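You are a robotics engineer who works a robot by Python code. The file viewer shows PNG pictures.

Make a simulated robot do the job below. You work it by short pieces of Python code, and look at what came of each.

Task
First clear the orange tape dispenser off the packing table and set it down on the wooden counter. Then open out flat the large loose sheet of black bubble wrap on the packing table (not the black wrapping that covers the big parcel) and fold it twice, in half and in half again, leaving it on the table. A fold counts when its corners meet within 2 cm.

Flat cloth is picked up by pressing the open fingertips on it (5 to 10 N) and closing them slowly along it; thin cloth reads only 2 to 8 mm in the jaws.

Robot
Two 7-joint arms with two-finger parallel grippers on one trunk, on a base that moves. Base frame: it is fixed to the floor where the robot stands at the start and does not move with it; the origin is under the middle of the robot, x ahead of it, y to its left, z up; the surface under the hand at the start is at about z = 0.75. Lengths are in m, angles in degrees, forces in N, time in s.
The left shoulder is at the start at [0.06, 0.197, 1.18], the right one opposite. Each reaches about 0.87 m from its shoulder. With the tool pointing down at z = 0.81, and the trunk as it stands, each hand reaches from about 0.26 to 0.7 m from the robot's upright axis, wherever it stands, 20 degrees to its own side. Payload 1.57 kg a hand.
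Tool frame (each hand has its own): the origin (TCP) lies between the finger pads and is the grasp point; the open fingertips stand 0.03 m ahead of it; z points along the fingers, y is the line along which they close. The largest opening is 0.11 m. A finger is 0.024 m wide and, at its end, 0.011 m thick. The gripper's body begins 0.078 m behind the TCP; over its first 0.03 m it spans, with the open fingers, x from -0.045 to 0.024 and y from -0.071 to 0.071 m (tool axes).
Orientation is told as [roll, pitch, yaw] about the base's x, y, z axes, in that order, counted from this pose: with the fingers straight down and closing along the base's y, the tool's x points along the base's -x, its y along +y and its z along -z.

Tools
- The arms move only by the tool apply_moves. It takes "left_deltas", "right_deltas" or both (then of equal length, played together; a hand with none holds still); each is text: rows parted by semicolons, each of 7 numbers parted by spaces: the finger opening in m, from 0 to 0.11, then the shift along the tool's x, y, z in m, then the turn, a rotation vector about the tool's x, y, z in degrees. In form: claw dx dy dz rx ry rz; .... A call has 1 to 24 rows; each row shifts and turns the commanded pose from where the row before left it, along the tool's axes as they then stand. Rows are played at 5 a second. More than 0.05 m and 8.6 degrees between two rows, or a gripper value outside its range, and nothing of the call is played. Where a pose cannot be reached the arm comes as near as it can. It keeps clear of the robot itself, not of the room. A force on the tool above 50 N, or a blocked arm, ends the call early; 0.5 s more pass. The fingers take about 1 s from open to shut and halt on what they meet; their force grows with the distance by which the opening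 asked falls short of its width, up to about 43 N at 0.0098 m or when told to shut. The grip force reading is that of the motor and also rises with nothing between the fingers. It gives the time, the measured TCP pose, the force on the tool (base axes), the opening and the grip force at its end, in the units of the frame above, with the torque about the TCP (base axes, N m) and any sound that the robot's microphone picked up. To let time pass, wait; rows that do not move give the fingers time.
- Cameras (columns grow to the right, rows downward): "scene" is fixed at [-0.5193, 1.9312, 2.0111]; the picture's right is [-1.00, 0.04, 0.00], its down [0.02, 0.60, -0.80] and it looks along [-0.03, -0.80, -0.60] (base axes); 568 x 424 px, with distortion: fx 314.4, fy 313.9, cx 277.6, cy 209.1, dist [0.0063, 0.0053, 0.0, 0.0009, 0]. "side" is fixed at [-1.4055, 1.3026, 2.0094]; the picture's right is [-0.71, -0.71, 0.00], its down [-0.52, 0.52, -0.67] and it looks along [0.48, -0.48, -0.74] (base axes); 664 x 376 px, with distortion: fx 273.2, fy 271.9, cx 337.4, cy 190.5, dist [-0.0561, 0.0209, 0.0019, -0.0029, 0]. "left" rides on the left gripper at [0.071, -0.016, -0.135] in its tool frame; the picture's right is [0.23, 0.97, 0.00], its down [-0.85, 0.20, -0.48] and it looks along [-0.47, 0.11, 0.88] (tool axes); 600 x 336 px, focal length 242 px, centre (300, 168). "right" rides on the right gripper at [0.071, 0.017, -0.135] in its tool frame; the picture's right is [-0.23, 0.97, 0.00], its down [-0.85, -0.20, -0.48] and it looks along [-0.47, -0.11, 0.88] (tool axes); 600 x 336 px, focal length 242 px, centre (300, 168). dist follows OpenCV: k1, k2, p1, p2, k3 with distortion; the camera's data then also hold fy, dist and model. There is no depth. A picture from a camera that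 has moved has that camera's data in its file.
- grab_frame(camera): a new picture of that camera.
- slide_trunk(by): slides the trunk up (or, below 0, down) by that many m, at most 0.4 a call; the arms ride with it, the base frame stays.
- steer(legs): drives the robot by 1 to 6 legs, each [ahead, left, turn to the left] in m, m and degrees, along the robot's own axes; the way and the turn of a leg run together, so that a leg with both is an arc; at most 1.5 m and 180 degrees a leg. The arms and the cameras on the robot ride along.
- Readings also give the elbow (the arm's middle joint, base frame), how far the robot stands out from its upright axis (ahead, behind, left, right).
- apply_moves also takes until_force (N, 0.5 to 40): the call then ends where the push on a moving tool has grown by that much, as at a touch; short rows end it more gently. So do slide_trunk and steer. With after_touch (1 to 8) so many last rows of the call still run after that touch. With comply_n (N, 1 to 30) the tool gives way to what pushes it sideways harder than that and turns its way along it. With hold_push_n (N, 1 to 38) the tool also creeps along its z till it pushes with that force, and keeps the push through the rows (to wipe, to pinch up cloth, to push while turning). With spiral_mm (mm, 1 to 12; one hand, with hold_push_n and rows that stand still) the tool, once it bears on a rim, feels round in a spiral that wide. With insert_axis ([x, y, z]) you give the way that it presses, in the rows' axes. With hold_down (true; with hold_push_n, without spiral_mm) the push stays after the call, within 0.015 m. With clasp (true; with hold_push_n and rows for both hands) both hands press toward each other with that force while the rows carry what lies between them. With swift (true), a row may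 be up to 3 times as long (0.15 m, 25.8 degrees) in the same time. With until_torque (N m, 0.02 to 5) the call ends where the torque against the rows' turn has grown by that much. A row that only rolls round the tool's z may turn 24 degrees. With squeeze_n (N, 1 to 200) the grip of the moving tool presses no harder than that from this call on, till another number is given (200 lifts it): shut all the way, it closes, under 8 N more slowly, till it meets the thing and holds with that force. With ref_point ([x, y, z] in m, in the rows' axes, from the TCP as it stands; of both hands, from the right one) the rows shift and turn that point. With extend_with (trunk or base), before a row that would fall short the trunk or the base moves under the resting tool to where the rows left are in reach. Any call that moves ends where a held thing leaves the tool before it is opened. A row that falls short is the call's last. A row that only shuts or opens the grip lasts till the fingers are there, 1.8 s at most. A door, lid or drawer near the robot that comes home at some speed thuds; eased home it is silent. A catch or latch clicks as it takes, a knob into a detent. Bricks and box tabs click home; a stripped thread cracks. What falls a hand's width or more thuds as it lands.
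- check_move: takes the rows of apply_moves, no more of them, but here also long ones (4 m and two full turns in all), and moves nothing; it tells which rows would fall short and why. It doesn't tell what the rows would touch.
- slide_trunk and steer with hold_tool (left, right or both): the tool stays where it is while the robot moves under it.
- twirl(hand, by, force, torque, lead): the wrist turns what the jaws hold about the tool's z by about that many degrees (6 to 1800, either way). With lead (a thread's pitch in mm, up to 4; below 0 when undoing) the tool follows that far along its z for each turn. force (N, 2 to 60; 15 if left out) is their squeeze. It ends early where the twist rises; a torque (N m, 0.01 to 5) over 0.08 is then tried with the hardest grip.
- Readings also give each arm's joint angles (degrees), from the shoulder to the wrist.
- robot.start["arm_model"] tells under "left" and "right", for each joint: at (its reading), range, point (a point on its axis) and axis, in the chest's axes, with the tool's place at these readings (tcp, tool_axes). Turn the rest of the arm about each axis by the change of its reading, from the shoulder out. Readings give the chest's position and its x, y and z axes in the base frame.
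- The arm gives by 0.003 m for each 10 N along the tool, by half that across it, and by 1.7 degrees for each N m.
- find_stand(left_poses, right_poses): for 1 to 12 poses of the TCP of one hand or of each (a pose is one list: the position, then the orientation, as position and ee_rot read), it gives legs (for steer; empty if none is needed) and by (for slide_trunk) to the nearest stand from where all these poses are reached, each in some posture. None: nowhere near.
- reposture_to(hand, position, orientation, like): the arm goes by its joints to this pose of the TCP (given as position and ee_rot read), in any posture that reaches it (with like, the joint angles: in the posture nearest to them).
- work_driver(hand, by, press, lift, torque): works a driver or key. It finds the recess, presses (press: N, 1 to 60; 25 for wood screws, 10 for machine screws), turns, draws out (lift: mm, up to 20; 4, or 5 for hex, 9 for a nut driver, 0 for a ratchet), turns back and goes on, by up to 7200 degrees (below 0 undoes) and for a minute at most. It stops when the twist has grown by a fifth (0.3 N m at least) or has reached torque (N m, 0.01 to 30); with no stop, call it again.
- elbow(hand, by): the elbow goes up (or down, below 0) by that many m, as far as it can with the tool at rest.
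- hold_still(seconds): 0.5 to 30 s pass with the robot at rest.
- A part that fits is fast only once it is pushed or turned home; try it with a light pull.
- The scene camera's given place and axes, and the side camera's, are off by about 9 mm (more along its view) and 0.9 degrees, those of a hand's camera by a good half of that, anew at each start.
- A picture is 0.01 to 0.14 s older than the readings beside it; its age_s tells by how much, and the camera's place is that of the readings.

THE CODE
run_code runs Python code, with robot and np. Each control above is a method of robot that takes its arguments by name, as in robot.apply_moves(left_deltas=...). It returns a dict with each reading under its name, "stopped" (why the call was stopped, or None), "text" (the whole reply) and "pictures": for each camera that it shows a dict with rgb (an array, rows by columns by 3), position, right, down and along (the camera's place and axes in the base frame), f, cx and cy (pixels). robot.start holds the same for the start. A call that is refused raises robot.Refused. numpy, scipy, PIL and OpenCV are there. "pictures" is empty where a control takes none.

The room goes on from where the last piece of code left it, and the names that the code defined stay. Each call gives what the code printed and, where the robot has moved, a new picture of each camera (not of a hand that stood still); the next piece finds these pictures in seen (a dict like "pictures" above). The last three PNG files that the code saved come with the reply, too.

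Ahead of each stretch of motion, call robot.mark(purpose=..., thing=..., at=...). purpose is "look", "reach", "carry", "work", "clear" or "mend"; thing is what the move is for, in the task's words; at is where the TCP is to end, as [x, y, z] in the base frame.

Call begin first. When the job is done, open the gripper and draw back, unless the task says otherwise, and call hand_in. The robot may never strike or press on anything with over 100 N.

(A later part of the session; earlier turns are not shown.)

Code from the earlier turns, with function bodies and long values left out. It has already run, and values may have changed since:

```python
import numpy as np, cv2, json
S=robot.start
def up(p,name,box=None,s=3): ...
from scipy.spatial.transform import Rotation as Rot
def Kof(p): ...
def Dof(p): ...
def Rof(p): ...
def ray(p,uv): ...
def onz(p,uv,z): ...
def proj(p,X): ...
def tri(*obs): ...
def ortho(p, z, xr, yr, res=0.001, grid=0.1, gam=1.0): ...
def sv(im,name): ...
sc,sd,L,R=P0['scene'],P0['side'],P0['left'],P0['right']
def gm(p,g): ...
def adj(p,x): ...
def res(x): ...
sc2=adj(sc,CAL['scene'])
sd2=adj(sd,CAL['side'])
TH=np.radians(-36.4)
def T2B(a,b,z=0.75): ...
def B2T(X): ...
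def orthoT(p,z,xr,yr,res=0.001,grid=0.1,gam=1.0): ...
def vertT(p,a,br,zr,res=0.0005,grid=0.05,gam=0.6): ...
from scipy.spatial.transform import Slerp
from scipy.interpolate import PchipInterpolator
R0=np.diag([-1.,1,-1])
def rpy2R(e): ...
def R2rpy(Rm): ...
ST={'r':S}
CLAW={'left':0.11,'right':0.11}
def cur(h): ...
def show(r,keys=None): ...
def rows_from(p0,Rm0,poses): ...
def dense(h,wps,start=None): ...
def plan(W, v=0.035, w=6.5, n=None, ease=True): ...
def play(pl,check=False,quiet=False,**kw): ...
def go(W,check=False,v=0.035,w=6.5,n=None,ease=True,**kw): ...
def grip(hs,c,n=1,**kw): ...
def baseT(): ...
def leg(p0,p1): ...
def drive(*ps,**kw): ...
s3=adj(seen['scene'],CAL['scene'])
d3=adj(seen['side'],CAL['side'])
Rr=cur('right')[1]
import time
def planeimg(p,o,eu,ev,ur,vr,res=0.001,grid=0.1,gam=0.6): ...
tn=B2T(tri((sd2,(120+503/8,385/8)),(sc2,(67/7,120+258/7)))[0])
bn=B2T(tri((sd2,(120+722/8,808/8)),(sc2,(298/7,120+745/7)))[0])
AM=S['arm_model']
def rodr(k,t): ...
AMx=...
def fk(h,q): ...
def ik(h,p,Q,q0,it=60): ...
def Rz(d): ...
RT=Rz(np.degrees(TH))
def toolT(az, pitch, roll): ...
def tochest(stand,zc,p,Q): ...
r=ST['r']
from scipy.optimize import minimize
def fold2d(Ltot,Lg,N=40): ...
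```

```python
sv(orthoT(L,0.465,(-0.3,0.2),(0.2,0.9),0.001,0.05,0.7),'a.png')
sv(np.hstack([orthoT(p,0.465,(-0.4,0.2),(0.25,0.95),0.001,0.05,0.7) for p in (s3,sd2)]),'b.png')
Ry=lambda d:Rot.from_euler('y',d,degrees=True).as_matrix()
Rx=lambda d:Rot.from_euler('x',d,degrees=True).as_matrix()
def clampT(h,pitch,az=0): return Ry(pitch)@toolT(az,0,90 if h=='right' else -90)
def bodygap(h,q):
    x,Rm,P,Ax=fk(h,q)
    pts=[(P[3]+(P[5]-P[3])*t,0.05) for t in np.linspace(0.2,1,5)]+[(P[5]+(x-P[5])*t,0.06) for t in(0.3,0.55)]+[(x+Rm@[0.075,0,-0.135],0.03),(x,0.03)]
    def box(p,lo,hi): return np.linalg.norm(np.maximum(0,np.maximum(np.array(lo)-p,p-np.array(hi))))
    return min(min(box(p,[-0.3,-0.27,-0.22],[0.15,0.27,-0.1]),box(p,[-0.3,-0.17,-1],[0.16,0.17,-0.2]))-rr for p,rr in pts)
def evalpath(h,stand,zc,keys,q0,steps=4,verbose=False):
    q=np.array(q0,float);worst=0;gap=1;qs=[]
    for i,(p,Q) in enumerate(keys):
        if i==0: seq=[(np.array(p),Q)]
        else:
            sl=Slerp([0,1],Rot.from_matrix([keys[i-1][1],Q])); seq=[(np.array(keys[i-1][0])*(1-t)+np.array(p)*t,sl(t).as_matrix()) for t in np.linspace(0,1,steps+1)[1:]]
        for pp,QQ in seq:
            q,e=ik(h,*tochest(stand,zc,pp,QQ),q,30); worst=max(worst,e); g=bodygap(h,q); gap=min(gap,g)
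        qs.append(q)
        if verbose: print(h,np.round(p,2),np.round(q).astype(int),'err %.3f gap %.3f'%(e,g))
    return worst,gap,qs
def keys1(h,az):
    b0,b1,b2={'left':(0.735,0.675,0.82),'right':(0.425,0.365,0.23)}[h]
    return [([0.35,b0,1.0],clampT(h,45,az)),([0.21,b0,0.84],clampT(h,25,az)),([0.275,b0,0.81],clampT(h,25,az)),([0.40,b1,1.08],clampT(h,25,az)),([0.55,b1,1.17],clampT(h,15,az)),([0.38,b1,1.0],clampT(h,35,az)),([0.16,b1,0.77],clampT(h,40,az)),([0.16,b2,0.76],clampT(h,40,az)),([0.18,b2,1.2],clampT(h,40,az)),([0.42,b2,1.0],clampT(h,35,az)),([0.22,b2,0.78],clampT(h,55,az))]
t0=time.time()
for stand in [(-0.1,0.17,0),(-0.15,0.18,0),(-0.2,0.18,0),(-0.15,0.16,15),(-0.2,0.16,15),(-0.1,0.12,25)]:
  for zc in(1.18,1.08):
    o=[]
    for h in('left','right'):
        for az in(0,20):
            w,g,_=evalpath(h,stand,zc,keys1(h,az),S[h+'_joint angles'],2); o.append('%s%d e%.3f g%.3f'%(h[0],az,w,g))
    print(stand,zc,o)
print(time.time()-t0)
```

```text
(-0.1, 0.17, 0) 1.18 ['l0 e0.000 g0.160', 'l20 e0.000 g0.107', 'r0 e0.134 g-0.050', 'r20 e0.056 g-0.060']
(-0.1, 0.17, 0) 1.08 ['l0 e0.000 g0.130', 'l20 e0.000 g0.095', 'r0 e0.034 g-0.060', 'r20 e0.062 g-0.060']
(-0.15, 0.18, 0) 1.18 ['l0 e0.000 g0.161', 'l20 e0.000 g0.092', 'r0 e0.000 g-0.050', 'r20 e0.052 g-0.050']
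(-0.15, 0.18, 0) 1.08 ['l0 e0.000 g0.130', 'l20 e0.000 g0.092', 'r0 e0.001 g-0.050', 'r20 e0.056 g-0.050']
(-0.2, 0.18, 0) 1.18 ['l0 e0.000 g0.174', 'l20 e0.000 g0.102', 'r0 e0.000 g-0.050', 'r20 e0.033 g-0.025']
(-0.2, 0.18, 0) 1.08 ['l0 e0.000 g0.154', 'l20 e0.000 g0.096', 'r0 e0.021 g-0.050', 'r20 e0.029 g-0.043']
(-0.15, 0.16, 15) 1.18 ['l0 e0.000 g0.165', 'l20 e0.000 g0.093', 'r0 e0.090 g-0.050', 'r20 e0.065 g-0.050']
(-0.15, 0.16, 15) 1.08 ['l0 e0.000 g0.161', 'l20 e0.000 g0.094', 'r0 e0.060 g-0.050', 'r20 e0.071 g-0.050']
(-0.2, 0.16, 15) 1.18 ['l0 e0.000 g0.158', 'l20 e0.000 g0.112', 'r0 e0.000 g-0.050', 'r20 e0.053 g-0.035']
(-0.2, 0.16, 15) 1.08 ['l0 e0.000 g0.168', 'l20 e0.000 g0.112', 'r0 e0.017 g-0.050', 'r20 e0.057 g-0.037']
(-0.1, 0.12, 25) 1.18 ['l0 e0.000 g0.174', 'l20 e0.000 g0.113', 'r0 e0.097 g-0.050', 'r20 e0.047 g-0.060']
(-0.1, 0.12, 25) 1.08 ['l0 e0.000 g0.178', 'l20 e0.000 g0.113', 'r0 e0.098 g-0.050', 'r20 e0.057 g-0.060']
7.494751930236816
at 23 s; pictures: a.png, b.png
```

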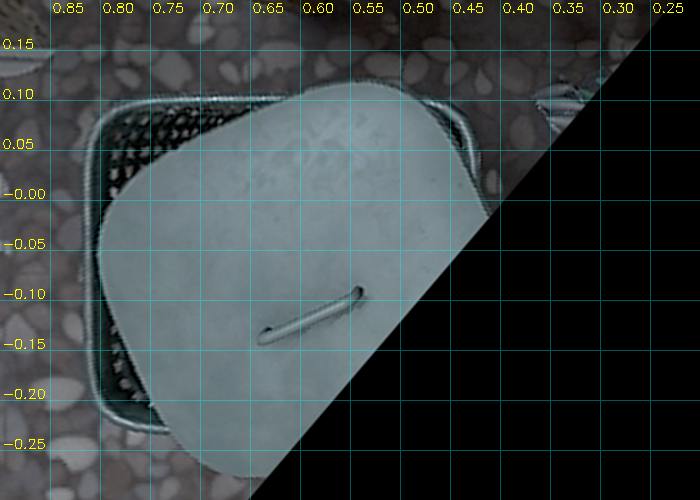

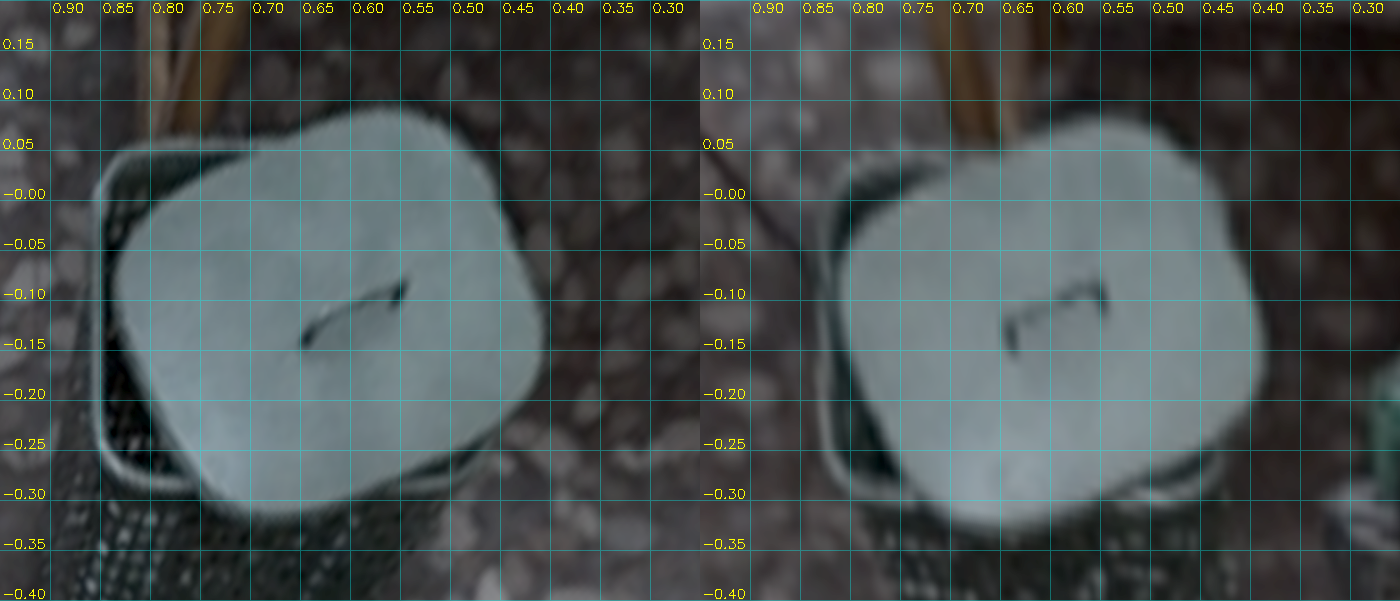

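```python
bt=baseT(); o=T2B(bt[0],bt[1],0); ey=RT@Rz(bt[2])@[0,1,0]; ex=RT@Rz(bt[2])@[1,0,0]
im1=planeimg(d3,o+0.12*ex,ey,[0,0,1],(-0.4,0.4),(0.2,1.3),0.0015)
up(gm(s3,0.6),'b.png',(210,180,380,424),4)
sv(im1,'a.png')
for stand,zc in [((-0.3,0.15,0),1.18),((-0.28,0.12,20),1.18),((-0.25,0.1,0),1.3)]:
    print(stand,zc)
    for h,az in(('left',20),('right',0),('right',20)):
        evalpath(h,stand,zc,keys1(h,az),S[h+'_joint angles'],3,True)
```

```text
(-0.3, 0.15, 0) 1.18
left [0.35 0.74 1.  ] [39 54  7 77 63  3 -1] err 0.000 gap 0.251
left [0.21 0.74 0.84] [102 106  61  98 -19 -24  -1] err 0.000 gap 0.172
left [0.28 0.74 0.81] [ 90 112  66  82 -21 -22   1] err 0.000 gap 0.163
left [0.4  0.68 1.08] [ 68  69  65  87  33 -29  -6] err 0.000 gap 0.228
left [0.55 0.68 1.17] [ 31  82  64  17  99 -15 -77] err 0.000 gap 0.243
left [0.38 0.68 1.  ] [ 62  67  52  86  39 -26  -6] err 0.000 gap 0.224
left [0.16 0.68 0.77] [ 94  95  45 107 -11 -38   4] err 0.000 gap 0.152
left [0.16 0.82 0.76] [ 94  99  50  77 -17 -10   7] err 0.000 gap 0.198
left [0.18 0.82 1.2 ] [88 32 43 89 14 20 29] err 0.000 gap 0.318
left [0.42 0.82 1.  ] [45 81 20 30 10 17 41] err 0.000 gap 0.226
left [0.22 0.82 0.78] [62 81 20 67  4 -3 28] err 0.000 gap 0.202
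right [0.35 0.42 1.  ] [-53  87 -50  13  14  54 147] err 0.007 gap 0.134
right [0.21 0.42 0.84] [-96 117 -89  57  45  34 170] err 0.000 gap -0.050
right [0.28 0.42 0.81] [ -69  130 -144   35   89   48  170] err 0.007 gap -0.004
right [0.4  0.36 1.08] [ -62  109 -136   51  104   51  123] err 0.000 gap 0.081
right [0.55 0.36 1.17] [ -41   95 -139   19   90   34  139] err 0.070 gap 0.188
right [0.38 0.36 1.  ] [ -65  109 -124   49  101   52  121] err 0.000 gap 0.070
right [0.16 0.36 0.77] [-104  141 -110   76  108   54  139] err 0.000 gap -0.050
right [0.16 0.23 0.76] [-126  153  -84  102  129   54  122] err 0.004 gap -0.050
right [0.18 0.23 1.2 ] [ -89  105 -136  112  101   90   78] err 0.000 gap 0.041
right [0.42 0.23 1.  ] [ -62  116 -121   73  123   53   92] err 0.000 gap 0.081
right [0.22 0.23 0.78] [ -94  139 -100   95  134   66   99] err 0.000 gap -0.050
right [0.35 0.42 1.  ] [-57  69 -34  56  38  16 106] err 0.000 gap 0.165
right [0.21 0.42 0.84] [-80  84 -31  80  56 -32 105] err 0.000 gap -0.001
right [0.28 0.42 0.81] [-70  94 -34  62  58 -26 100] err 0.000 gap 0.018
right [0.4  0.36 1.08] [-54  59 -30  71  18  -9 111] err 0.000 gap 0.199
right [0.55 0.36 1.17] [-39  82 -59  19  52  11 101] err 0.044 gap 0.207
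right [0.38 0.36 1.  ] [-43  61 -11  70  49  -9  70] err 0.000 gap 0.201
right [0.16 0.36 0.77] [-46  78  11  93  33 -50  88] err 0.000 gap 0.072
right [0.16 0.23 0.76] [-34  77   6 112  13 -63 102] err 0.000 gap 0.075
right [0.18 0.23 1.2 ] [-47   1  -9 124 110 -11   4] err 0.000 gap 0.244
right [0.42 0.23 1.  ] [ -8  57  21  81  25 -16  62] err 0.000 gap 0.251
right [0.22 0.23 0.78] [ -5  74  28 103  18 -34  70] err 0.000 gap 0.177
(-0.28, 0.12, 20) 1.18
left [0.35 0.74 1.  ] [ 10  65 -10  55  45  16  30] err 0.000 gap 0.259
left [0.21 0.74 0.84] [ 72 106  64  85 -18 -20   3] err 0.000 gap 0.151
left [0.28 0.74 0.81] [ 58 113  70  66 -21 -15   4] err 0.000 gap 0.148
left [0.4  0.68 1.08] [ 33  67  48  68  42 -16  -2] err 0.000 gap 0.245
left [0.55 0.68 1.17] [ -3  81 -42  17  78  12  47] err 0.056 gap 0.258
left [0.38 0.68 1.  ] [ -5  65 -26  67 122  17 -28] err 0.000 gap 0.257
left [0.16 0.68 0.77] [  0  83 -27  96 162  54 -72] err 0.000 gap 0.185
left [0.16 0.82 0.76] [ 18  93 -31  62 140  44 -54] err 0.000 gap 0.181
left [0.18 0.82 1.2 ] [  6  43 -48  75  84  48  -1] err 0.000 gap 0.300
left [0.42 0.82 1.  ] [ 10  88 -42  21  86  25  27] err 0.047 gap 0.230
left [0.22 0.82 0.78] [ 15  93 -33  44  94  25  -8] err 0.000 gap 0.200
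right [0.35 0.42 1.  ] [-58  75 -57  57  23  38 142] err 0.000 gap 0.163
right [0.21 0.42 0.84] [-92 118 -84  70  48  36 170] err 0.000 gap -0.050
right [0.28 0.42 0.81] [ -77  126 -100   55   59   40  170] err 0.000 gap -0.005
right [0.4  0.36 1.08] [-68  91 -91  76  67  29 117] err 0.000 gap 0.102
right [0.55 0.36 1.17] [ -27   88 -113   13   55   41  150] err 0.005 gap 0.238
right [0.38 0.36 1.  ] [ -34   94 -108    4   60   64  157] err 0.071 gap 0.200
right [0.16 0.36 0.77] [ -50  115 -135    4   90   70  170] err 0.125 gap 0.098
right [0.16 0.23 0.76] [ -44  121 -137    4   90   72  170] err 0.202 gap 0.105
right [0.18 0.23 1.2 ] [-41  61 -39   4  -3 109 140] err 0.205 gap 0.264
right [0.42 0.23 1.  ] [-20  91 -38   4  -5  61 147] err 0.127 gap 0.224
right [0.22 0.23 0.78] [-34 113 -33   4  -4  67 164] err 0.170 gap 0.136
right [0.35 0.42 1.  ] [-50  58 -35  80  52   6  93] err 0.000 gap 0.210
right [0.21 0.42 0.84] [-61  77 -17  91  59 -46  97] err 0.000 gap 0.069
right [0.28 0.42 0.81] [-54  85 -19  78  55 -41  97] err 0.000 gap 0.088
right [0.4  0.36 1.08] [-44  49 -29  92  30 -19  99] err 0.000 gap 0.240
right [0.55 0.36 1.17] [-28  64 -35  51  30  -3  98] err 0.000 gap 0.258
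right [0.38 0.36 1.  ] [-38  53 -21  92  28 -17 102] err 0.000 gap 0.229
right [0.16 0.36 0.77] [-54  76  -8 102  43 -46 111] err 0.000 gap 0.070
right [0.16 0.23 0.76] [-47  79 -10 122  26 -65 128] err 0.000 gap 0.048
right [0.18 0.23 1.2 ] [-64 -12 -31 135  98 -27  19] err 0.000 gap 0.229
right [0.42 0.23 1.  ] [-13  45  -9 104  -2 -26 112] err 0.000 gap 0.249
right [0.22 0.23 0.78] [-19  66  -1 118   5 -43 118] err 0.000 gap 0.146
(-0.25, 0.1, 0) 1.3
left [0.35 0.74 1.  ] [ 69  79  44  73  51 -13 -29] err 0.000 gap 0.211
left [0.21 0.74 0.84] [110 133  74  71 -15   2 -34] err 0.000 gap 0.126
left [0.28 0.74 0.81] [ 88 139  94  50 -17   7 -38] err 0.000 gap 0.117
left [0.4  0.68 1.08] [ 81  97  76  86  17 -29 -22] err 0.000 gap 0.183
left [0.55 0.68 1.17] [ 50  93  79  42  27 -13 -24] err 0.000 gap 0.208
left [0.38 0.68 1.  ] [ 78  97  68  82  23 -29 -26] err 0.000 gap 0.180
left [0.16 0.68 0.77] [112 126  55  81 -16 -15 -27] err 0.000 gap 0.123
left [0.16 0.82 0.76] [ 87 128  76  30 -13  18 -28] err 0.000 gap 0.156
left [0.18 0.82 1.2 ] [98 50 49 91 12 11 13] err 0.000 gap 0.286
left [0.42 0.82 1.  ] [51 98 31 18 19 17 15] err 0.012 gap 0.197
left [0.22 0.82 0.78] [ 65 112  28  26  14  13   1] err 0.000 gap 0.171
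right [0.35 0.42 1.  ] [-59 100 -66  10  25  50 160] err 0.026 gap 0.077
right [0.21 0.42 0.84] [ -87  138 -134   44   90   50  170] err 0.054 gap -0.050
right [0.28 0.42 0.81] [ -75  138 -143   36   95   44  170] err 0.078 gap -0.038
right [0.4  0.36 1.08] [ -65  117 -138   41   94   48  147] err 0.000 gap 0.047
right [0.55 0.36 1.17] [ -43  101 -145   10   76   36  165] err 0.064 gap 0.155
right [0.38 0.36 1.  ] [ -53  106 -109    4   53   49  170] err 0.007 gap 0.098
right [0.16 0.36 0.77] [ -65  123 -133    4   90   50  170] err 0.088 gap 0.007
right [0.16 0.23 0.76] [ -59  129 -136    4   90   50  170] err 0.129 gap 0.026
right [0.18 0.23 1.2 ] [-63  80 -51   4   6  95 153] err 0.188 gap 0.128
right [0.42 0.23 1.  ] [-42 105 -55   4   1  44 162] err 0.062 gap 0.141
right [0.22 0.23 0.78] [ -54  126 -105    4   65   47  169] err 0.077 gap 0.053
right [0.35 0.42 1.  ] [-68  90 -53  46  60  16 112] err 0.000 gap 0.064
right [0.21 0.42 0.84] [ -91  145 -126   52   90   28  170] err 0.016 gap -0.050
right [0.28 0.42 0.81] [ -75  142 -134   40   90   21  170] err 0.039 gap -0.035
right [0.4  0.36 1.08] [ -70  128 -130   67  139   37  102] err 0.000 gap 0.025
right [0.55 0.36 1.17] [ -40  102 -140   13  102   16  136] err 0.025 gap 0.168
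right [0.38 0.36 1.  ] [ -72  127 -120   62  138   38  101] err 0.000 gap 0.018
right [0.16 0.36 0.77] [-108  148 -100   62  112   24  148] err 0.000 gap -0.050
right [0.16 0.23 0.76] [-127  142  -61   85  162   18   84] err 0.013 gap -0.050
right [0.18 0.23 1.2 ] [-114  101 -104  132  124   67   63] err 0.000 gap 0.021
right [0.42 0.23 1.  ] [-73 118 -93  80 158  42  53] err 0.000 gap 0.035
right [0.22 0.23 0.78] [-99 130 -69  86 162  42  64] err 0.006 gap -0.050
at 23 s; pictures: b.png, a.png
```

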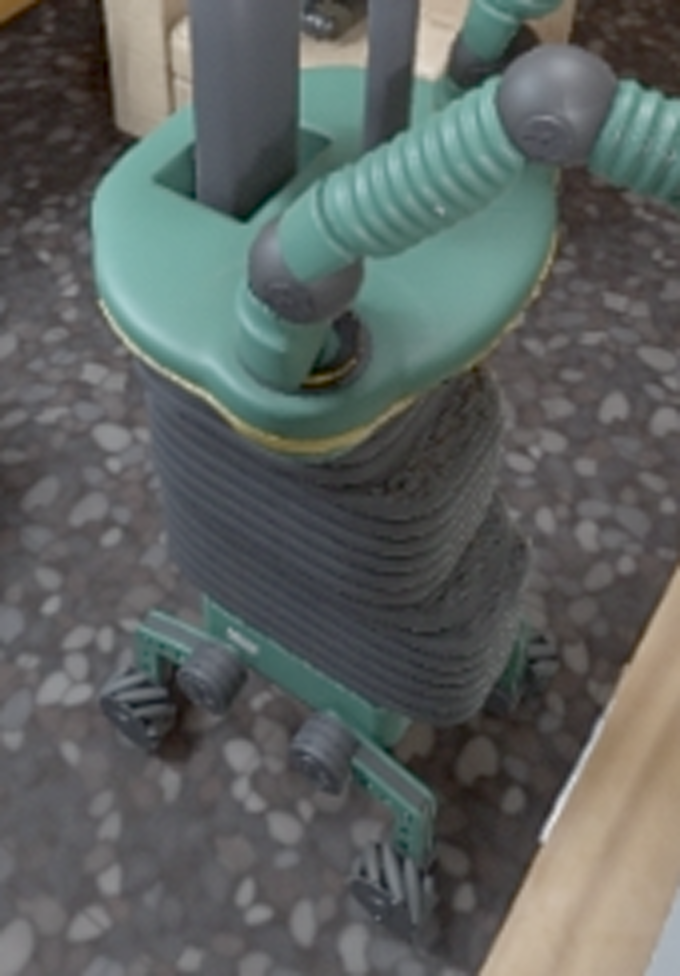

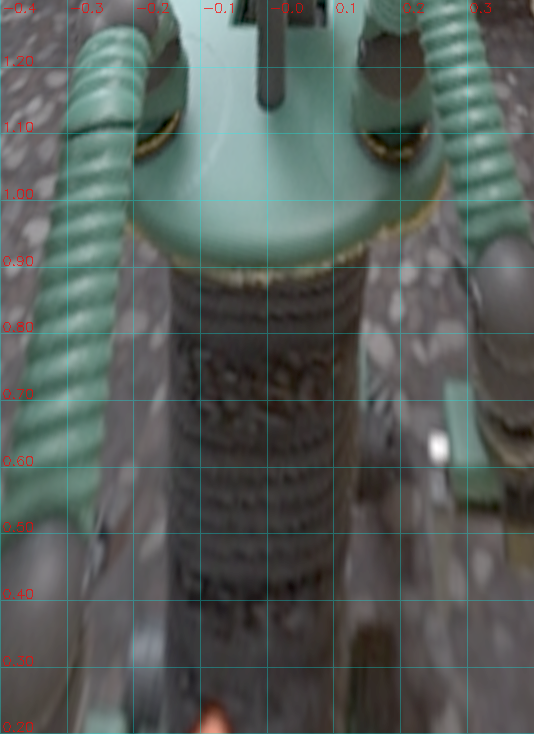

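```python
class Chain:
    def __init__(s,Ltot=0.46,Lg=0.058,N=31,mu=0.6,a0=0.272):
        s.N=N;s.ds=Ltot/(N-1);s.B=Lg**3;s.mu=mu
        s.x=np.stack([a0+np.arange(N)*s.ds,np.full(N,0.75)],1);s.v=np.zeros((N,2));s.edge=0.192
    def step(s,fix=None,dt=0.02):
        N,ds=s.N,s.ds;m=ds/9.81;x0=s.x.copy();xp=x0+dt*s.v*0.95+[0,-9.81*dt*dt];x=x0+dt*s.v*0.5
        kc=ds/0.0003*3;ks=2e3;gap=0.003
        for it in range(12):
            H=np.eye(2*N)*m/dt**2;g=(m/dt**2*(x-xp)).ravel()
            e=np.diff(x,axis=0);l=np.linalg.norm(e,axis=1);t=e/l[:,None];n=np.stack([-t[:,1],t[:,0]],1)
            Js=np.zeros((N-1,N,2));Ja=np.zeros((N-1,N,2));i=np.arange(N-1)
            Js[i,i]=-t;Js[i,i+1]=t;Ja[i,i]=-n/l[:,None];Ja[i,i+1]=n/l[:,None]
            Js=Js.reshape(N-1,-1);Ja=Ja.reshape(N-1,-1);Jb=np.diff(Ja,axis=0)
            th=np.arctan2(t[:-1,0]*t[1:,1]-t[:-1,1]*t[1:,0],(t[:-1]*t[1:]).sum(1))
            H+=ks*Js.T@Js+s.B/ds*Jb.T@Jb+Ja.T@(Ja*(np.clip(ks*(l-ds),0,1)*l)[:,None]);g+=ks*Js.T@(l-ds)+s.B/ds*Jb.T@th
            for j in np.where((x[:,1]<0.75)&(x[:,0]>s.edge)&(x0[:,1]>0.742))[0]:
                f=kc*(0.75-x[j,1]);g[2*j+1]-=f;H[2*j+1,2*j+1]+=kc
                f0=kc*max(0,0.75-x0[j,1]);u=x[j,0]-x0[j,0];k=s.mu*f0/max(abs(u),2e-5);g[2*j]+=k*u;H[2*j,2*j]+=k
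            low=np.where(x0[:,1]<0.7505)[0]
            if len(low)>2:
                lo,hi=x0[low,0].min()-0.01,x0[low,0].max()
                for j in np.where((x[:,1]<0.75+gap)&(np.arange(N)<N//3)&(x[:,0]>lo)&(x[:,0]<hi)&(t[-1,0]<0))[0]:
                    f=kc*(0.75+gap-x[j,1]);g[2*j+1]-=f;H[2*j+1,2*j+1]+=kc
                    f0=kc*max(0,0.75+gap-x0[j,1]);u=x[j,0]-x0[j,0];k=s.mu*f0/max(abs(u),2e-5);g[2*j]+=k*u;H[2*j,2*j]+=k
            if fix is not None:
                for j,p in enumerate(fix):
                    for c in(0,1): g[2*j+c]+=1e3*(x[j,c]-p[c]);H[2*j+c,2*j+c]+=1e3
            d=np.linalg.solve(H,-g).reshape(N,2);x=x+d*min(1,0.01/np.abs(d).max())
            if np.abs(d).max()<2e-6:break
        s.v=(x-x0)/dt;s.x=x
    def run(s,keys,v=0.15,snap=None):
        for k0,k1 in zip(keys[:-1],keys[1:]):
            k0=np.array(k0,float);k1=np.array(k1,float);n=max(15,int(np.linalg.norm((k1-k0)[:2])/v/0.02))
            for t in np.linspace(0,1,n+1)[1:]:
                a,z,p=k0+(k1-k0)*t;u=np.array([np.cos(np.radians(p)),-np.sin(np.radians(p))])
                s.step([np.array([a,z])+u*s.ds*j for j in range(3)])
            if snap is not None: snap.append(s.x.copy())
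    def rest(s,n=60,snap=None):
        for _ in range(n): s.step()
        if snap is not None: snap.append(s.x.copy())
def draw2(sn,name=None,sc_=900):
    im=np.full((int(0.65*sc_),int(0.85*sc_),3),255,np.uint8);f=lambda p:(int((p[0]-0.0)*sc_),int((1.3-p[1])*sc_))
    for a in np.arange(0,0.85,0.1): cv2.line(im,f((a,0.6)),f((a,1.3)),(225,225,225),1);cv2.putText(im,'%.1f'%a,f((a,0.66)),0,0.4,(0,0,0))
    cv2.line(im,f((0.192,0.748)),f((0.82,0.748)),(0,0,0),2)
    for i,x in enumerate(sn):
        c=tuple(int(v) for v in cv2.applyColorMap(np.array([[255*i//max(1,len(sn)-1)]],np.uint8),cv2.COLORMAP_JET)[0,0]*0.85)
        cv2.polylines(im,[np.array([f(p) for p in x])],False,c,2,cv2.LINE_AA)
    if name: sv(im,name)
    return im
t0=time.time();ims=[]
for mu in(0.4,1.0):
    c=Chain(mu=mu);sn=[]
    c.run([(0.272,0.75,0),(0.30,0.85,20),(0.38,1.0,25),(0.50,1.12,20),(0.53,1.19,15),(0.53,1.19,15),(0.53,1.14,15),(0.48,1.07,25),(0.38,0.96,35),(0.26,0.84,40),(0.16,0.77,40)],snap=sn);c.rest(snap=sn)
    print(mu,[np.round(x[-1],3).tolist() for x in sn],c.x[0]);ims.append(draw2(sn))
sv(np.hstack(ims),'a.png');print(time.time()-t0)
```

```text
0.4 [[0.734, 0.75], [0.704, 0.75], [0.692, 0.75], [0.61, 0.754], [0.567, 0.752], [0.565, 0.749], [0.566, 0.75], [0.566, 0.75], [0.567, 0.75], [0.616, 0.75], [0.615, 0.75]] [0.15564146 0.73985738]
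1.0 [[0.733, 0.75], [0.721, 0.75], [0.716, 0.75], [0.608, 0.754], [0.557, 0.752], [0.556, 0.749], [0.557, 0.75], [0.557, 0.75], [0.557, 0.75], [0.557, 0.75], [0.558, 0.75]] [0.17682786 0.64879971]
3.0097010135650635
at 23 s; pictures: a.png
```

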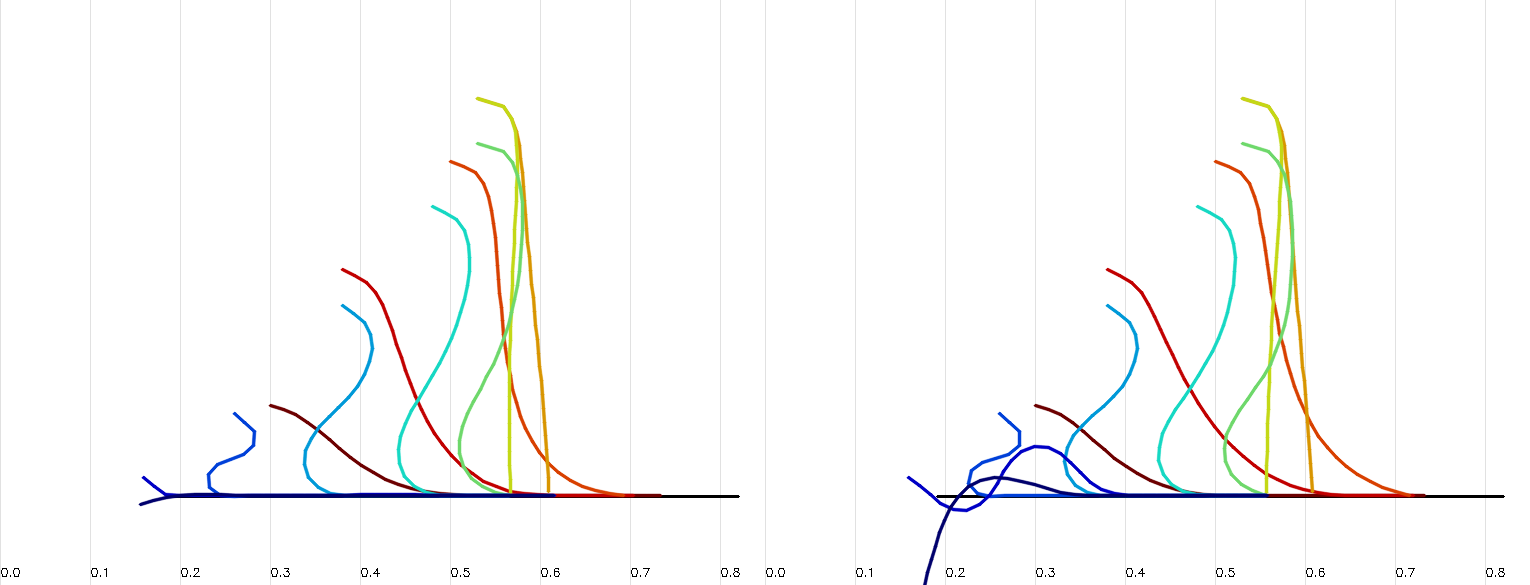

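```python
def ik(h,p,Q,q0,it=60):
    rg=AMx[h][5]; q=np.array(q0,float); w0=np.array([1,1,0.25,1,1,1,1.])
    for k in range(it):
        x,Rm,P,Ax=fk(h,q); e=np.r_[p-x,0.3*Rot.from_matrix(Q@Rm.T).as_rotvec()]
        if np.linalg.norm(e)<2e-4: break
        J=np.vstack([np.cross(Ax,x-P).T,0.3*Ax.T]); w=w0.copy()
        for _ in range(3):
            Jw=J*w; dq=w*(Jw.T@np.linalg.solve(Jw@Jw.T+2e-4*np.eye(6),e))
            bad=((dq>0)&(q>rg[:,1]-3))|((dq<0)&(q<rg[:,0]+3))
            if not bad.any(): break
            w[bad]=0
        dq*=min(1,0.2/max(np.abs(dq).max(),1e-9)); q=np.clip(q+np.degrees(dq),rg[:,0]+2,rg[:,1]-2)
    return q,np.linalg.norm(e)
def keys1(h,az):
    b0,b1,b2={'left':(0.735,0.66,0.82),'right':(0.425,0.35,0.22)}[h]
    az2=az if h=='left' else 5
    k=[([0.24,b0-0.1,1.0],toolT(10,90,0)),([0.21,b0-0.025,0.845],clampT(h,28,az)),([0.277,b0,0.81],clampT(h,28,az)),([0.38,b1,1.0],clampT(h,25,az)),([0.52,b1,1.15],clampT(h,18,az)),([0.36,b1,0.98],clampT(h,35,az)),([0.16,b1,0.77],clampT(h,40,az)),([0.16,b2,0.76],clampT(h,40,az2)),([0.20,b2,1.2],clampT(h,40,az2)),([0.40,b2,1.0],clampT(h,35,az2)),([0.22,b2,0.78],clampT(h,55,az2))]
    return k
for stand in [(-0.22,0.16,5),(-0.26,0.16,5),(-0.26,0.14,12),(-0.30,0.17,0)]:
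    o=[]
    for h in('left','right'):
        for az in(15,25):
            w,g,_=evalpath(h,stand,1.18,keys1(h,az),S[h+'_joint angles'],3); o.append('%s%d e%.3f g%.3f'%(h[0],az,w,g))
    print(stand,o)
for h in('left','right'): evalpath(h,(-0.25,0.16,6),1.18,keys1(h,22),S[h+'_joint angles'],3,True)
# the robot's own check, in base-relative terms
def checkrel(stand,K):
    bt=baseT(); Rr=RT@Rz(bt[2]-stand[2]); o=T2B(bt[0],bt[1],0)
    rows={h:rows_from(*cur(h),[(o+Rr@(np.array(p)-[stand[0],stand[1],0]),Rr@Q,0.05) for p,Q in k]) for h,k in K.items()}
    print(robot.check_move(**{h+'_deltas':'; '.join(x) for h,x in rows.items()})['text'])
for sl in (slice(1,7),):
    checkrel((-0.25,0.16,6),{h:keys1(h,22)[sl] for h in('left','right')})
checkrel((-0.25,0.16,6),{h:[keys1(h,22)[1]]+keys1(h,22)[6:] for h in('left','right')})
```

```text
(-0.22, 0.16, 5) ['l15 e0.000 g0.126', 'l25 e0.023 g0.101', 'r15 e0.000 g-0.013', 'r25 e0.000 g-0.013']
(-0.26, 0.16, 5) ['l15 e0.000 g0.143', 'l25 e0.029 g0.117', 'r15 e0.000 g0.027', 'r25 e0.000 g0.027']
(-0.26, 0.14, 12) ['l15 e0.000 g0.154', 'l25 e0.025 g0.140', 'r15 e0.000 g0.032', 'r25 e0.000 g0.032']
(-0.3, 0.17, 0) ['l15 e0.000 g0.149', 'l25 e0.031 g0.125', 'r15 e0.002 g0.063', 'r25 e0.000 g0.065']
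left [0.24 0.64 1.  ] [ 24  46  -2  76   2  59 -22] err 0.000 gap 0.278
left [0.21 0.71 0.84] [  48   69    5  110  154   61 -106] err 0.000 gap 0.159
left [0.28 0.74 0.81] [  43   78    6   91  157   52 -102] err 0.000 gap 0.174
left [0.38 0.66 1.  ] [-20  72 -59 101 162  48 -33] err 0.004 gap 0.218
left [0.52 0.66 1.15] [-11  67 -58  65 140  24 -10] err 0.000 gap 0.265
left [0.36 0.66 0.98] [-20  70 -58 102 151  42 -31] err 0.000 gap 0.222
left [0.16 0.66 0.77] [  56   77   13  115  162   59 -128] err 0.001 gap 0.124
left [0.16 0.82 0.76] [  66   82   13   86  138   35 -109] err 0.000 gap 0.186
left [0.2  0.82 1.2 ] [63 23 16 96 52 22  1] err 0.000 gap 0.315
left [0.4  0.82 1.  ] [ 44  66  19  62 110   4 -58] err 0.000 gap 0.237
left [0.22 0.82 0.78] [  49   75    7   79  152   14 -109] err 0.000 gap 0.195
right [0.24 0.32 1.  ] [-35  49   0  70   0  61  31] err 0.000 gap 0.255
right [0.21 0.4  0.84] [-43  72  15 101  35 -65  84] err 0.000 gap 0.065
right [0.28 0.42 0.81] [-39  82  14  82  32 -55  78] err 0.000 gap 0.115
right [0.38 0.35 1.  ] [-23  53  14  98  26 -42  75] err 0.000 gap 0.207
right [0.52 0.35 1.15] [-19  54  12  65  40 -18  51] err 0.000 gap 0.265
right [0.36 0.35 0.98] [-23  51  14  99  31 -32  75] err 0.000 gap 0.211
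right [0.16 0.35 0.77] [-40  77  15 107  29 -63  94] err 0.000 gap 0.037
right [0.16 0.22 0.76] [-34  78  15 118  40 -71  92] err 0.000 gap 0.017
right [0.2  0.22 1.2 ] [-29  -4  15 126 115 -35   6] err 0.000 gap 0.227
right [0.4  0.22 1.  ] [-14  45  14 103  51 -34  54] err 0.000 gap 0.234
right [0.22 0.22 0.78] [-21  66  15 114  40 -42  77] err 0.000 gap 0.123
every row is in reach
every row is in reach
at 23 s; pictures: scene, side
```

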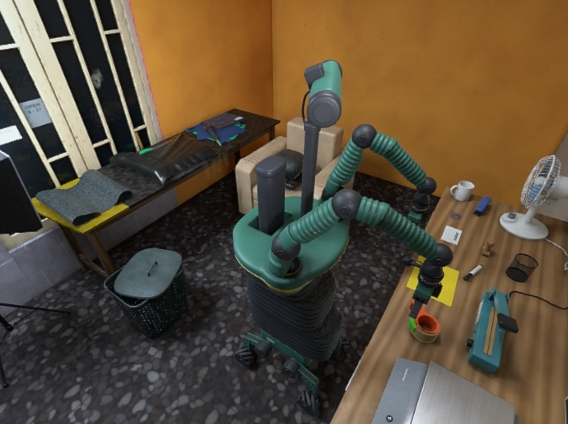

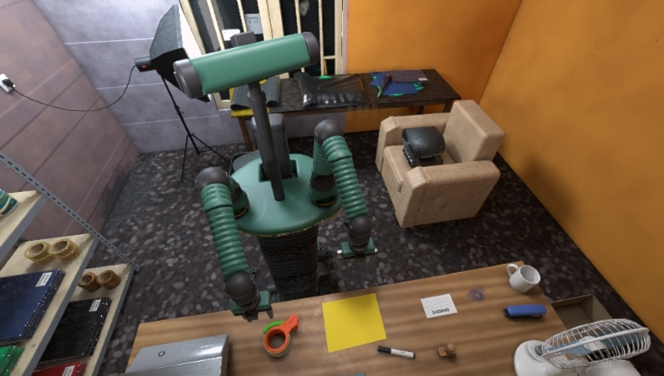

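```python
robot.mark(purpose='reach',thing='large loose sheet of black bubble wrap',at=T2B(0.277,0.425,0.813).tolist())
r=drive((-0.76,0.10,95),(-0.50,0.11,12))
r=drive((-0.26,0.155,6))
```

```text
legs [[-0.3991, -0.0017, -86.2], [0.1778, -0.222, -83.0]]
t 30.9 stopped: None base [-0.3394, 0.39, -23.7] chest z 1.179
  left T [-0.1633  0.4618  1.0734] rpy [-0.1, 0.1, -23.7] F [0.1, 0.1, 0.5] open 0.1102 gf 0.1 q [10.3, 9.5, -1.4, 118.4, 0.3, 52.2, -12.0]
  right T [0.0386 0.1424 1.0687] rpy [0.1, 0.3, -23.8] F [0.5, 0.0, -0.3] open 0.0599 gf 0.0 q [-13.3, 31.7, -0.5, 85.8, 0.5, 62.5, 12.7]
   cut short: leg 1, 2
baseT [-0.505  0.113 12.7  ]
legs [[0.2484, 0.0022, -6.7]]
t 33.1 stopped: None base [-0.1136, 0.275, -30.5] chest z 1.1796
  left T [0.1235 0.4622 1.0728] rpy [-0.1, 0.2, -30.5] F [-0.2, -0.8, -0.4] open 0.1102 gf 0.0 q [10.3, 9.5, -1.4, 118.3, 0.3, 52.2, -12.0]
  right T [0.2871 0.1212 1.0677] rpy [0.2, 0.3, -30.6] F [0.0, 0.1, 0.4] open 0.0599 gf 0.0 q [-13.3, 31.7, -0.5, 85.8, 0.5, 62.6, 12.7]
baseT [-0.255  0.154  5.9  ]
at 33 s; pictures: scene, right, left, side
```

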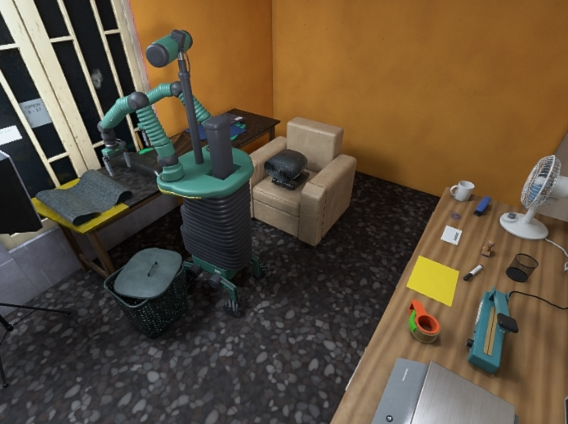

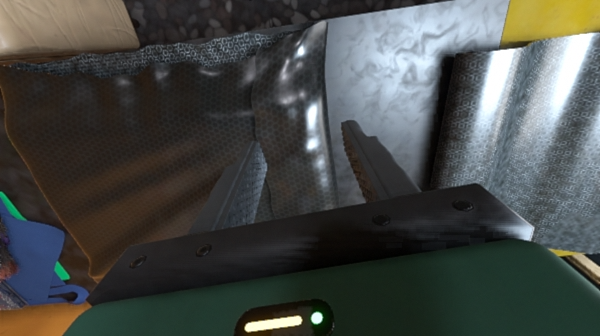

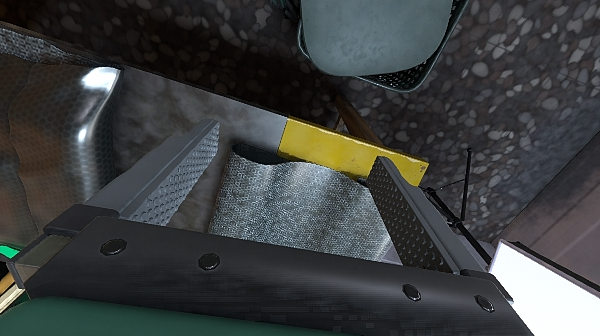

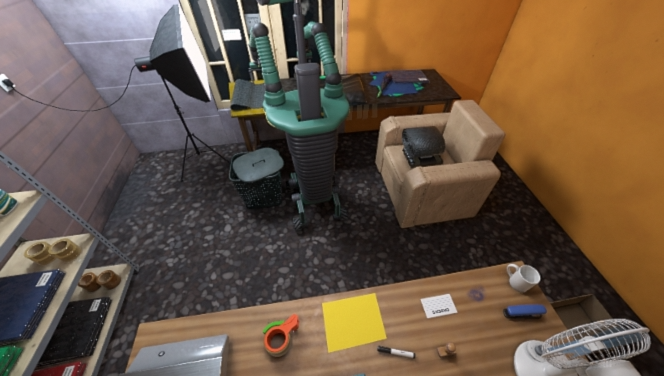

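```python
R4,L4=seen['right'],seen['left']
sv(np.vstack([orthoT(p,0.75,(0.12,0.6),(0.0,0.9),0.0008,0.05,0.6) for p in (L4,R4)]),'a.png')
sv(np.vstack([vertT(p,0.275,(0.25,0.85),(0.70,0.86)) for p in (L,L4,R4)]),'b.png')
up(gm(L4,0.6),'c.png',(200,100,450,260),5)
```

```text
at 33 s; pictures: a.png, b.png, c.png
```

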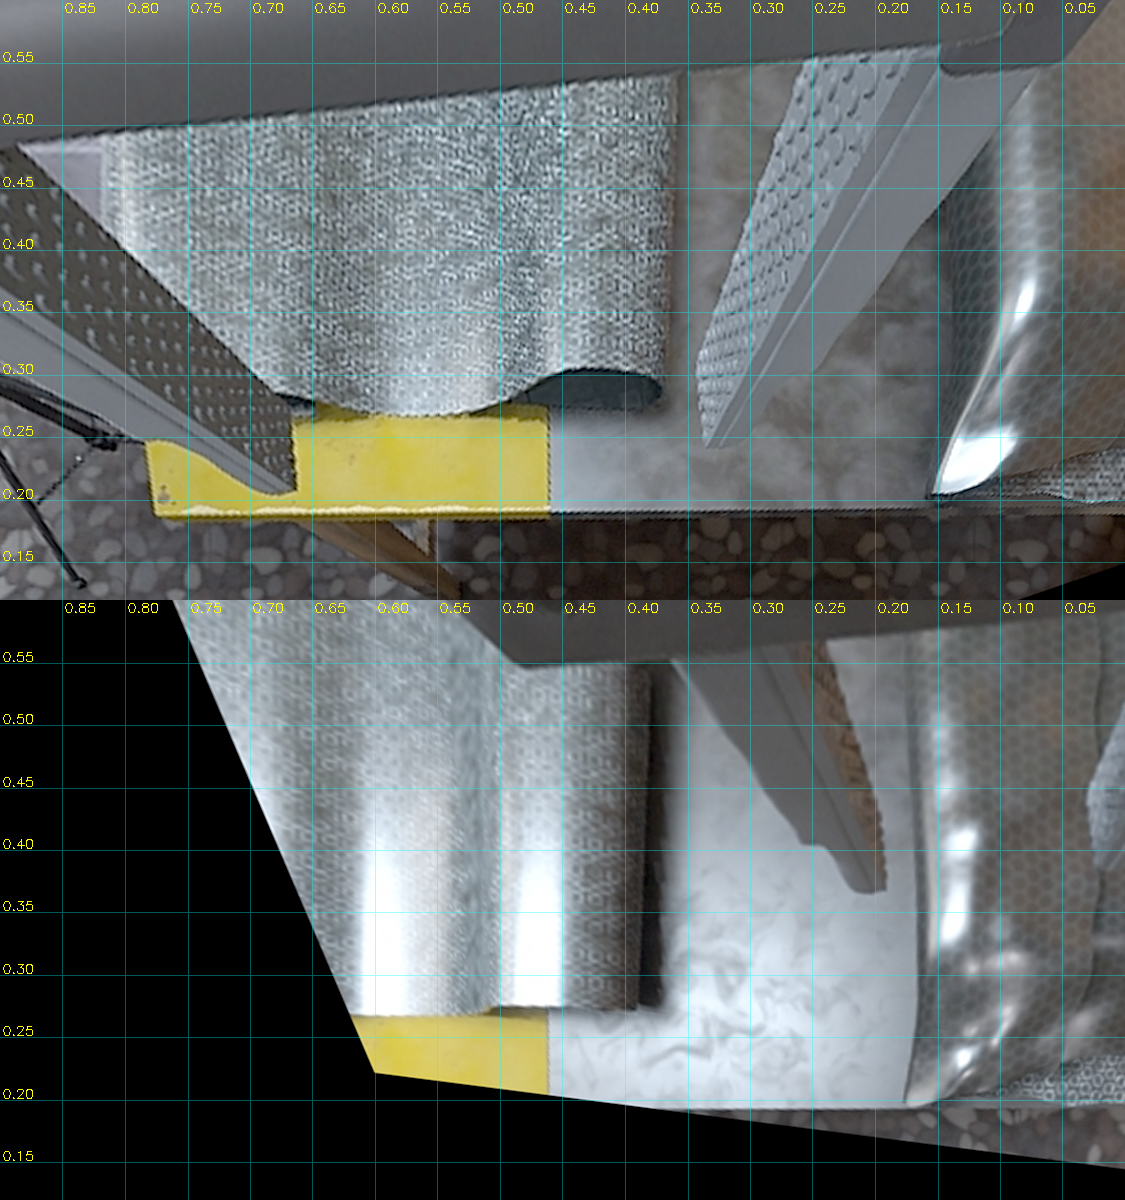

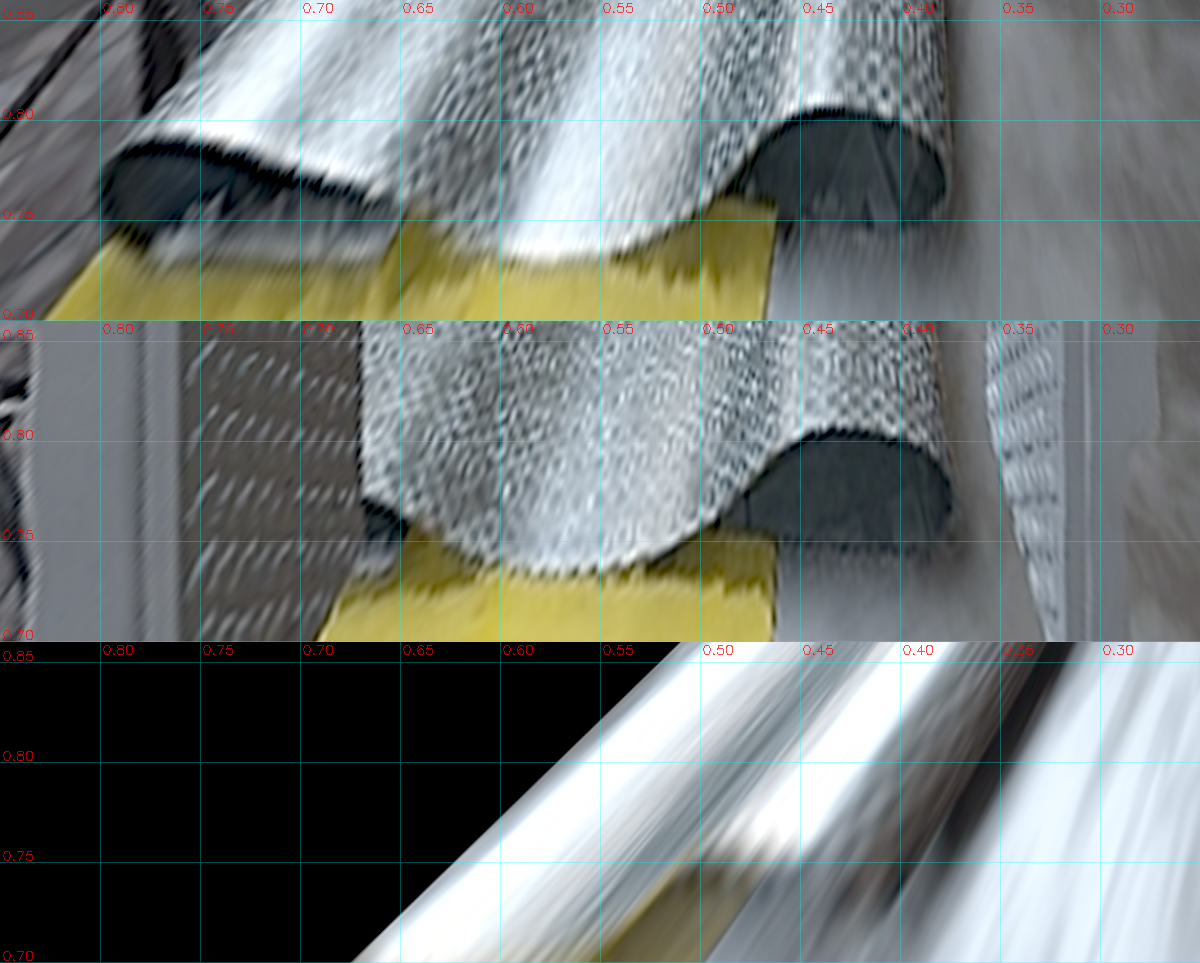

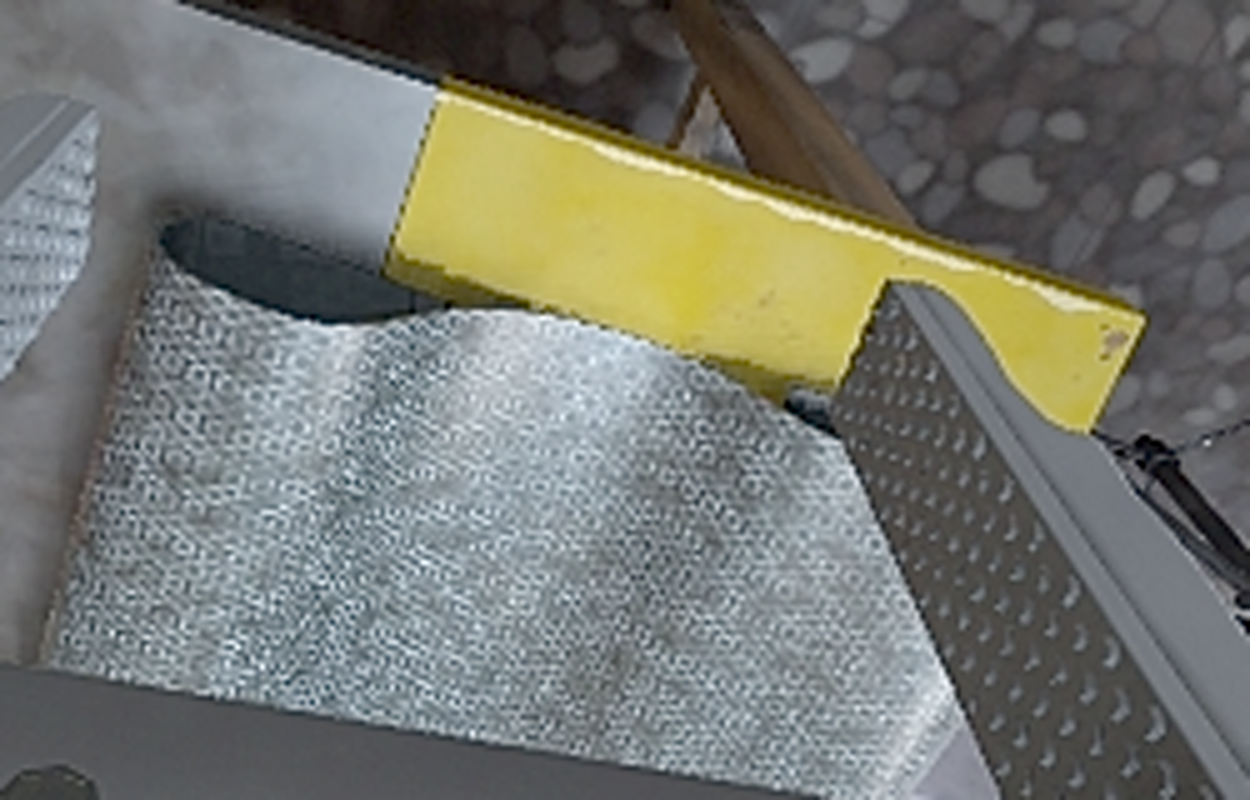

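```python
def chest():
    r=ST['r']; return np.array(r['chest position']),np.array(r['chest axes']).T
def ikB(h,p,Q,q0):
    c,C=chest(); return ik(h,C.T@(p-c),C.T@Q,q0,100)
def fkB(h,q):
    c,C=chest(); x,Rm,P,Ax=fk(h,q); return c+C@x,C@Rm
def TB(p): return T2B(*p)
GL=np.array([0.270,0.738,0.805]);GR=np.array([0.274,0.428,0.812])
QL=RT@clampT('left',25,20);QR=RT@clampT('right',25,20)
pre={'left':(TB(GL)-0.075*QL[:,2],QL),'right':(TB(GR)-0.075*QR[:,2],QR)}
qt={}
for h,q0 in(('left',[48,70,0,105,-28,-60,75]),('right',[-50,72,0,101,35,-65,90])):
    qt[h],e=ikB(h,*pre[h],q0); print(h,np.round(qt[h]),e)
def jpath(h,qs,ts,N,c1,goal):
    q0=np.array(ST['r'][h+'_joint angles']); f=PchipInterpolator([0]+ts,np.array([q0]+qs))
    vel=np.ones(N);vel[0]=.5;vel[-1]=.35;vel[-2]=.75;t=np.cumsum(vel)/vel.sum()
    p0,Q0=cur(h);x0,X0=fkB(h,q0);x1,X1=fkB(h,qs[-1]);out=[]
    for u in t:
        x,X=fkB(h,f(min(u,1)));out.append((x+(p0-x0)*(1-u)+(goal[0]-x1)*u,X,CLAW[h]+(c1-CLAW[h])*u))
    out[-1]=(goal[0],goal[1],c1);return out
pl={}
for h in qt:
    q0=np.array(ST['r'][h+'_joint angles']);qm=q0+(qt[h]-q0)*0.55; qm[4]=0; qm[5]=q0[5]+(qt[h][5]-q0[5])*0.58
    pl[h]=jpath(h,[qm,qt[h]],[0.55,1],22,0.045,pre[h])
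    rr=np.array([[float(v) for v in x.split()] for x in rows_from(*cur(h),pl[h])])
    print(h,np.linalg.norm(rr[:,1:4],axis=1).max(),np.linalg.norm(rr[:,4:],axis=1).max())
    print(np.round([B2T(x[0]) for x in pl[h][::2]],2).tolist())
play(pl,check=True);
```

```text
left [ 47.  72.   1. 107. -31. -66.  81.] 1.9928456725190894e-05
right [-57.  73.   1.  97.  45. -60.  91.] 6.852084877334005e-05
left 0.031034479212643476 7.2800314559759975
[[0.13, 0.47, 1.06], [0.17, 0.51, 1.03], [0.2, 0.55, 1.01], [0.22, 0.59, 0.98], [0.23, 0.63, 0.96], [0.23, 0.67, 0.93], [0.23, 0.71, 0.91], [0.22, 0.73, 0.89], [0.22, 0.74, 0.87], [0.21, 0.73, 0.85], [0.21, 0.72, 0.84]]
right 0.03287535399048959 8.109026945324574
[[0.29, 0.13, 1.06], [0.32, 0.18, 1.02], [0.33, 0.23, 0.99], [0.33, 0.29, 0.96], [0.32, 0.34, 0.94], [0.3, 0.38, 0.92], [0.28, 0.43, 0.9], [0.25, 0.45, 0.89], [0.23, 0.46, 0.87], [0.22, 0.44, 0.86], [0.21, 0.41, 0.84]]
22 right hand would fall short: row 17, 18, 19, 20, 21, 22 (row 17: joint 5, 7 at its end (1 is at the shoulder); short by 0.003 m and 2.0 degrees; another posture of the arm reaches the last pose; with extend_with the robot looks for a place from which the rows are in reach)
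at 33 s; pictures: scene, side
```

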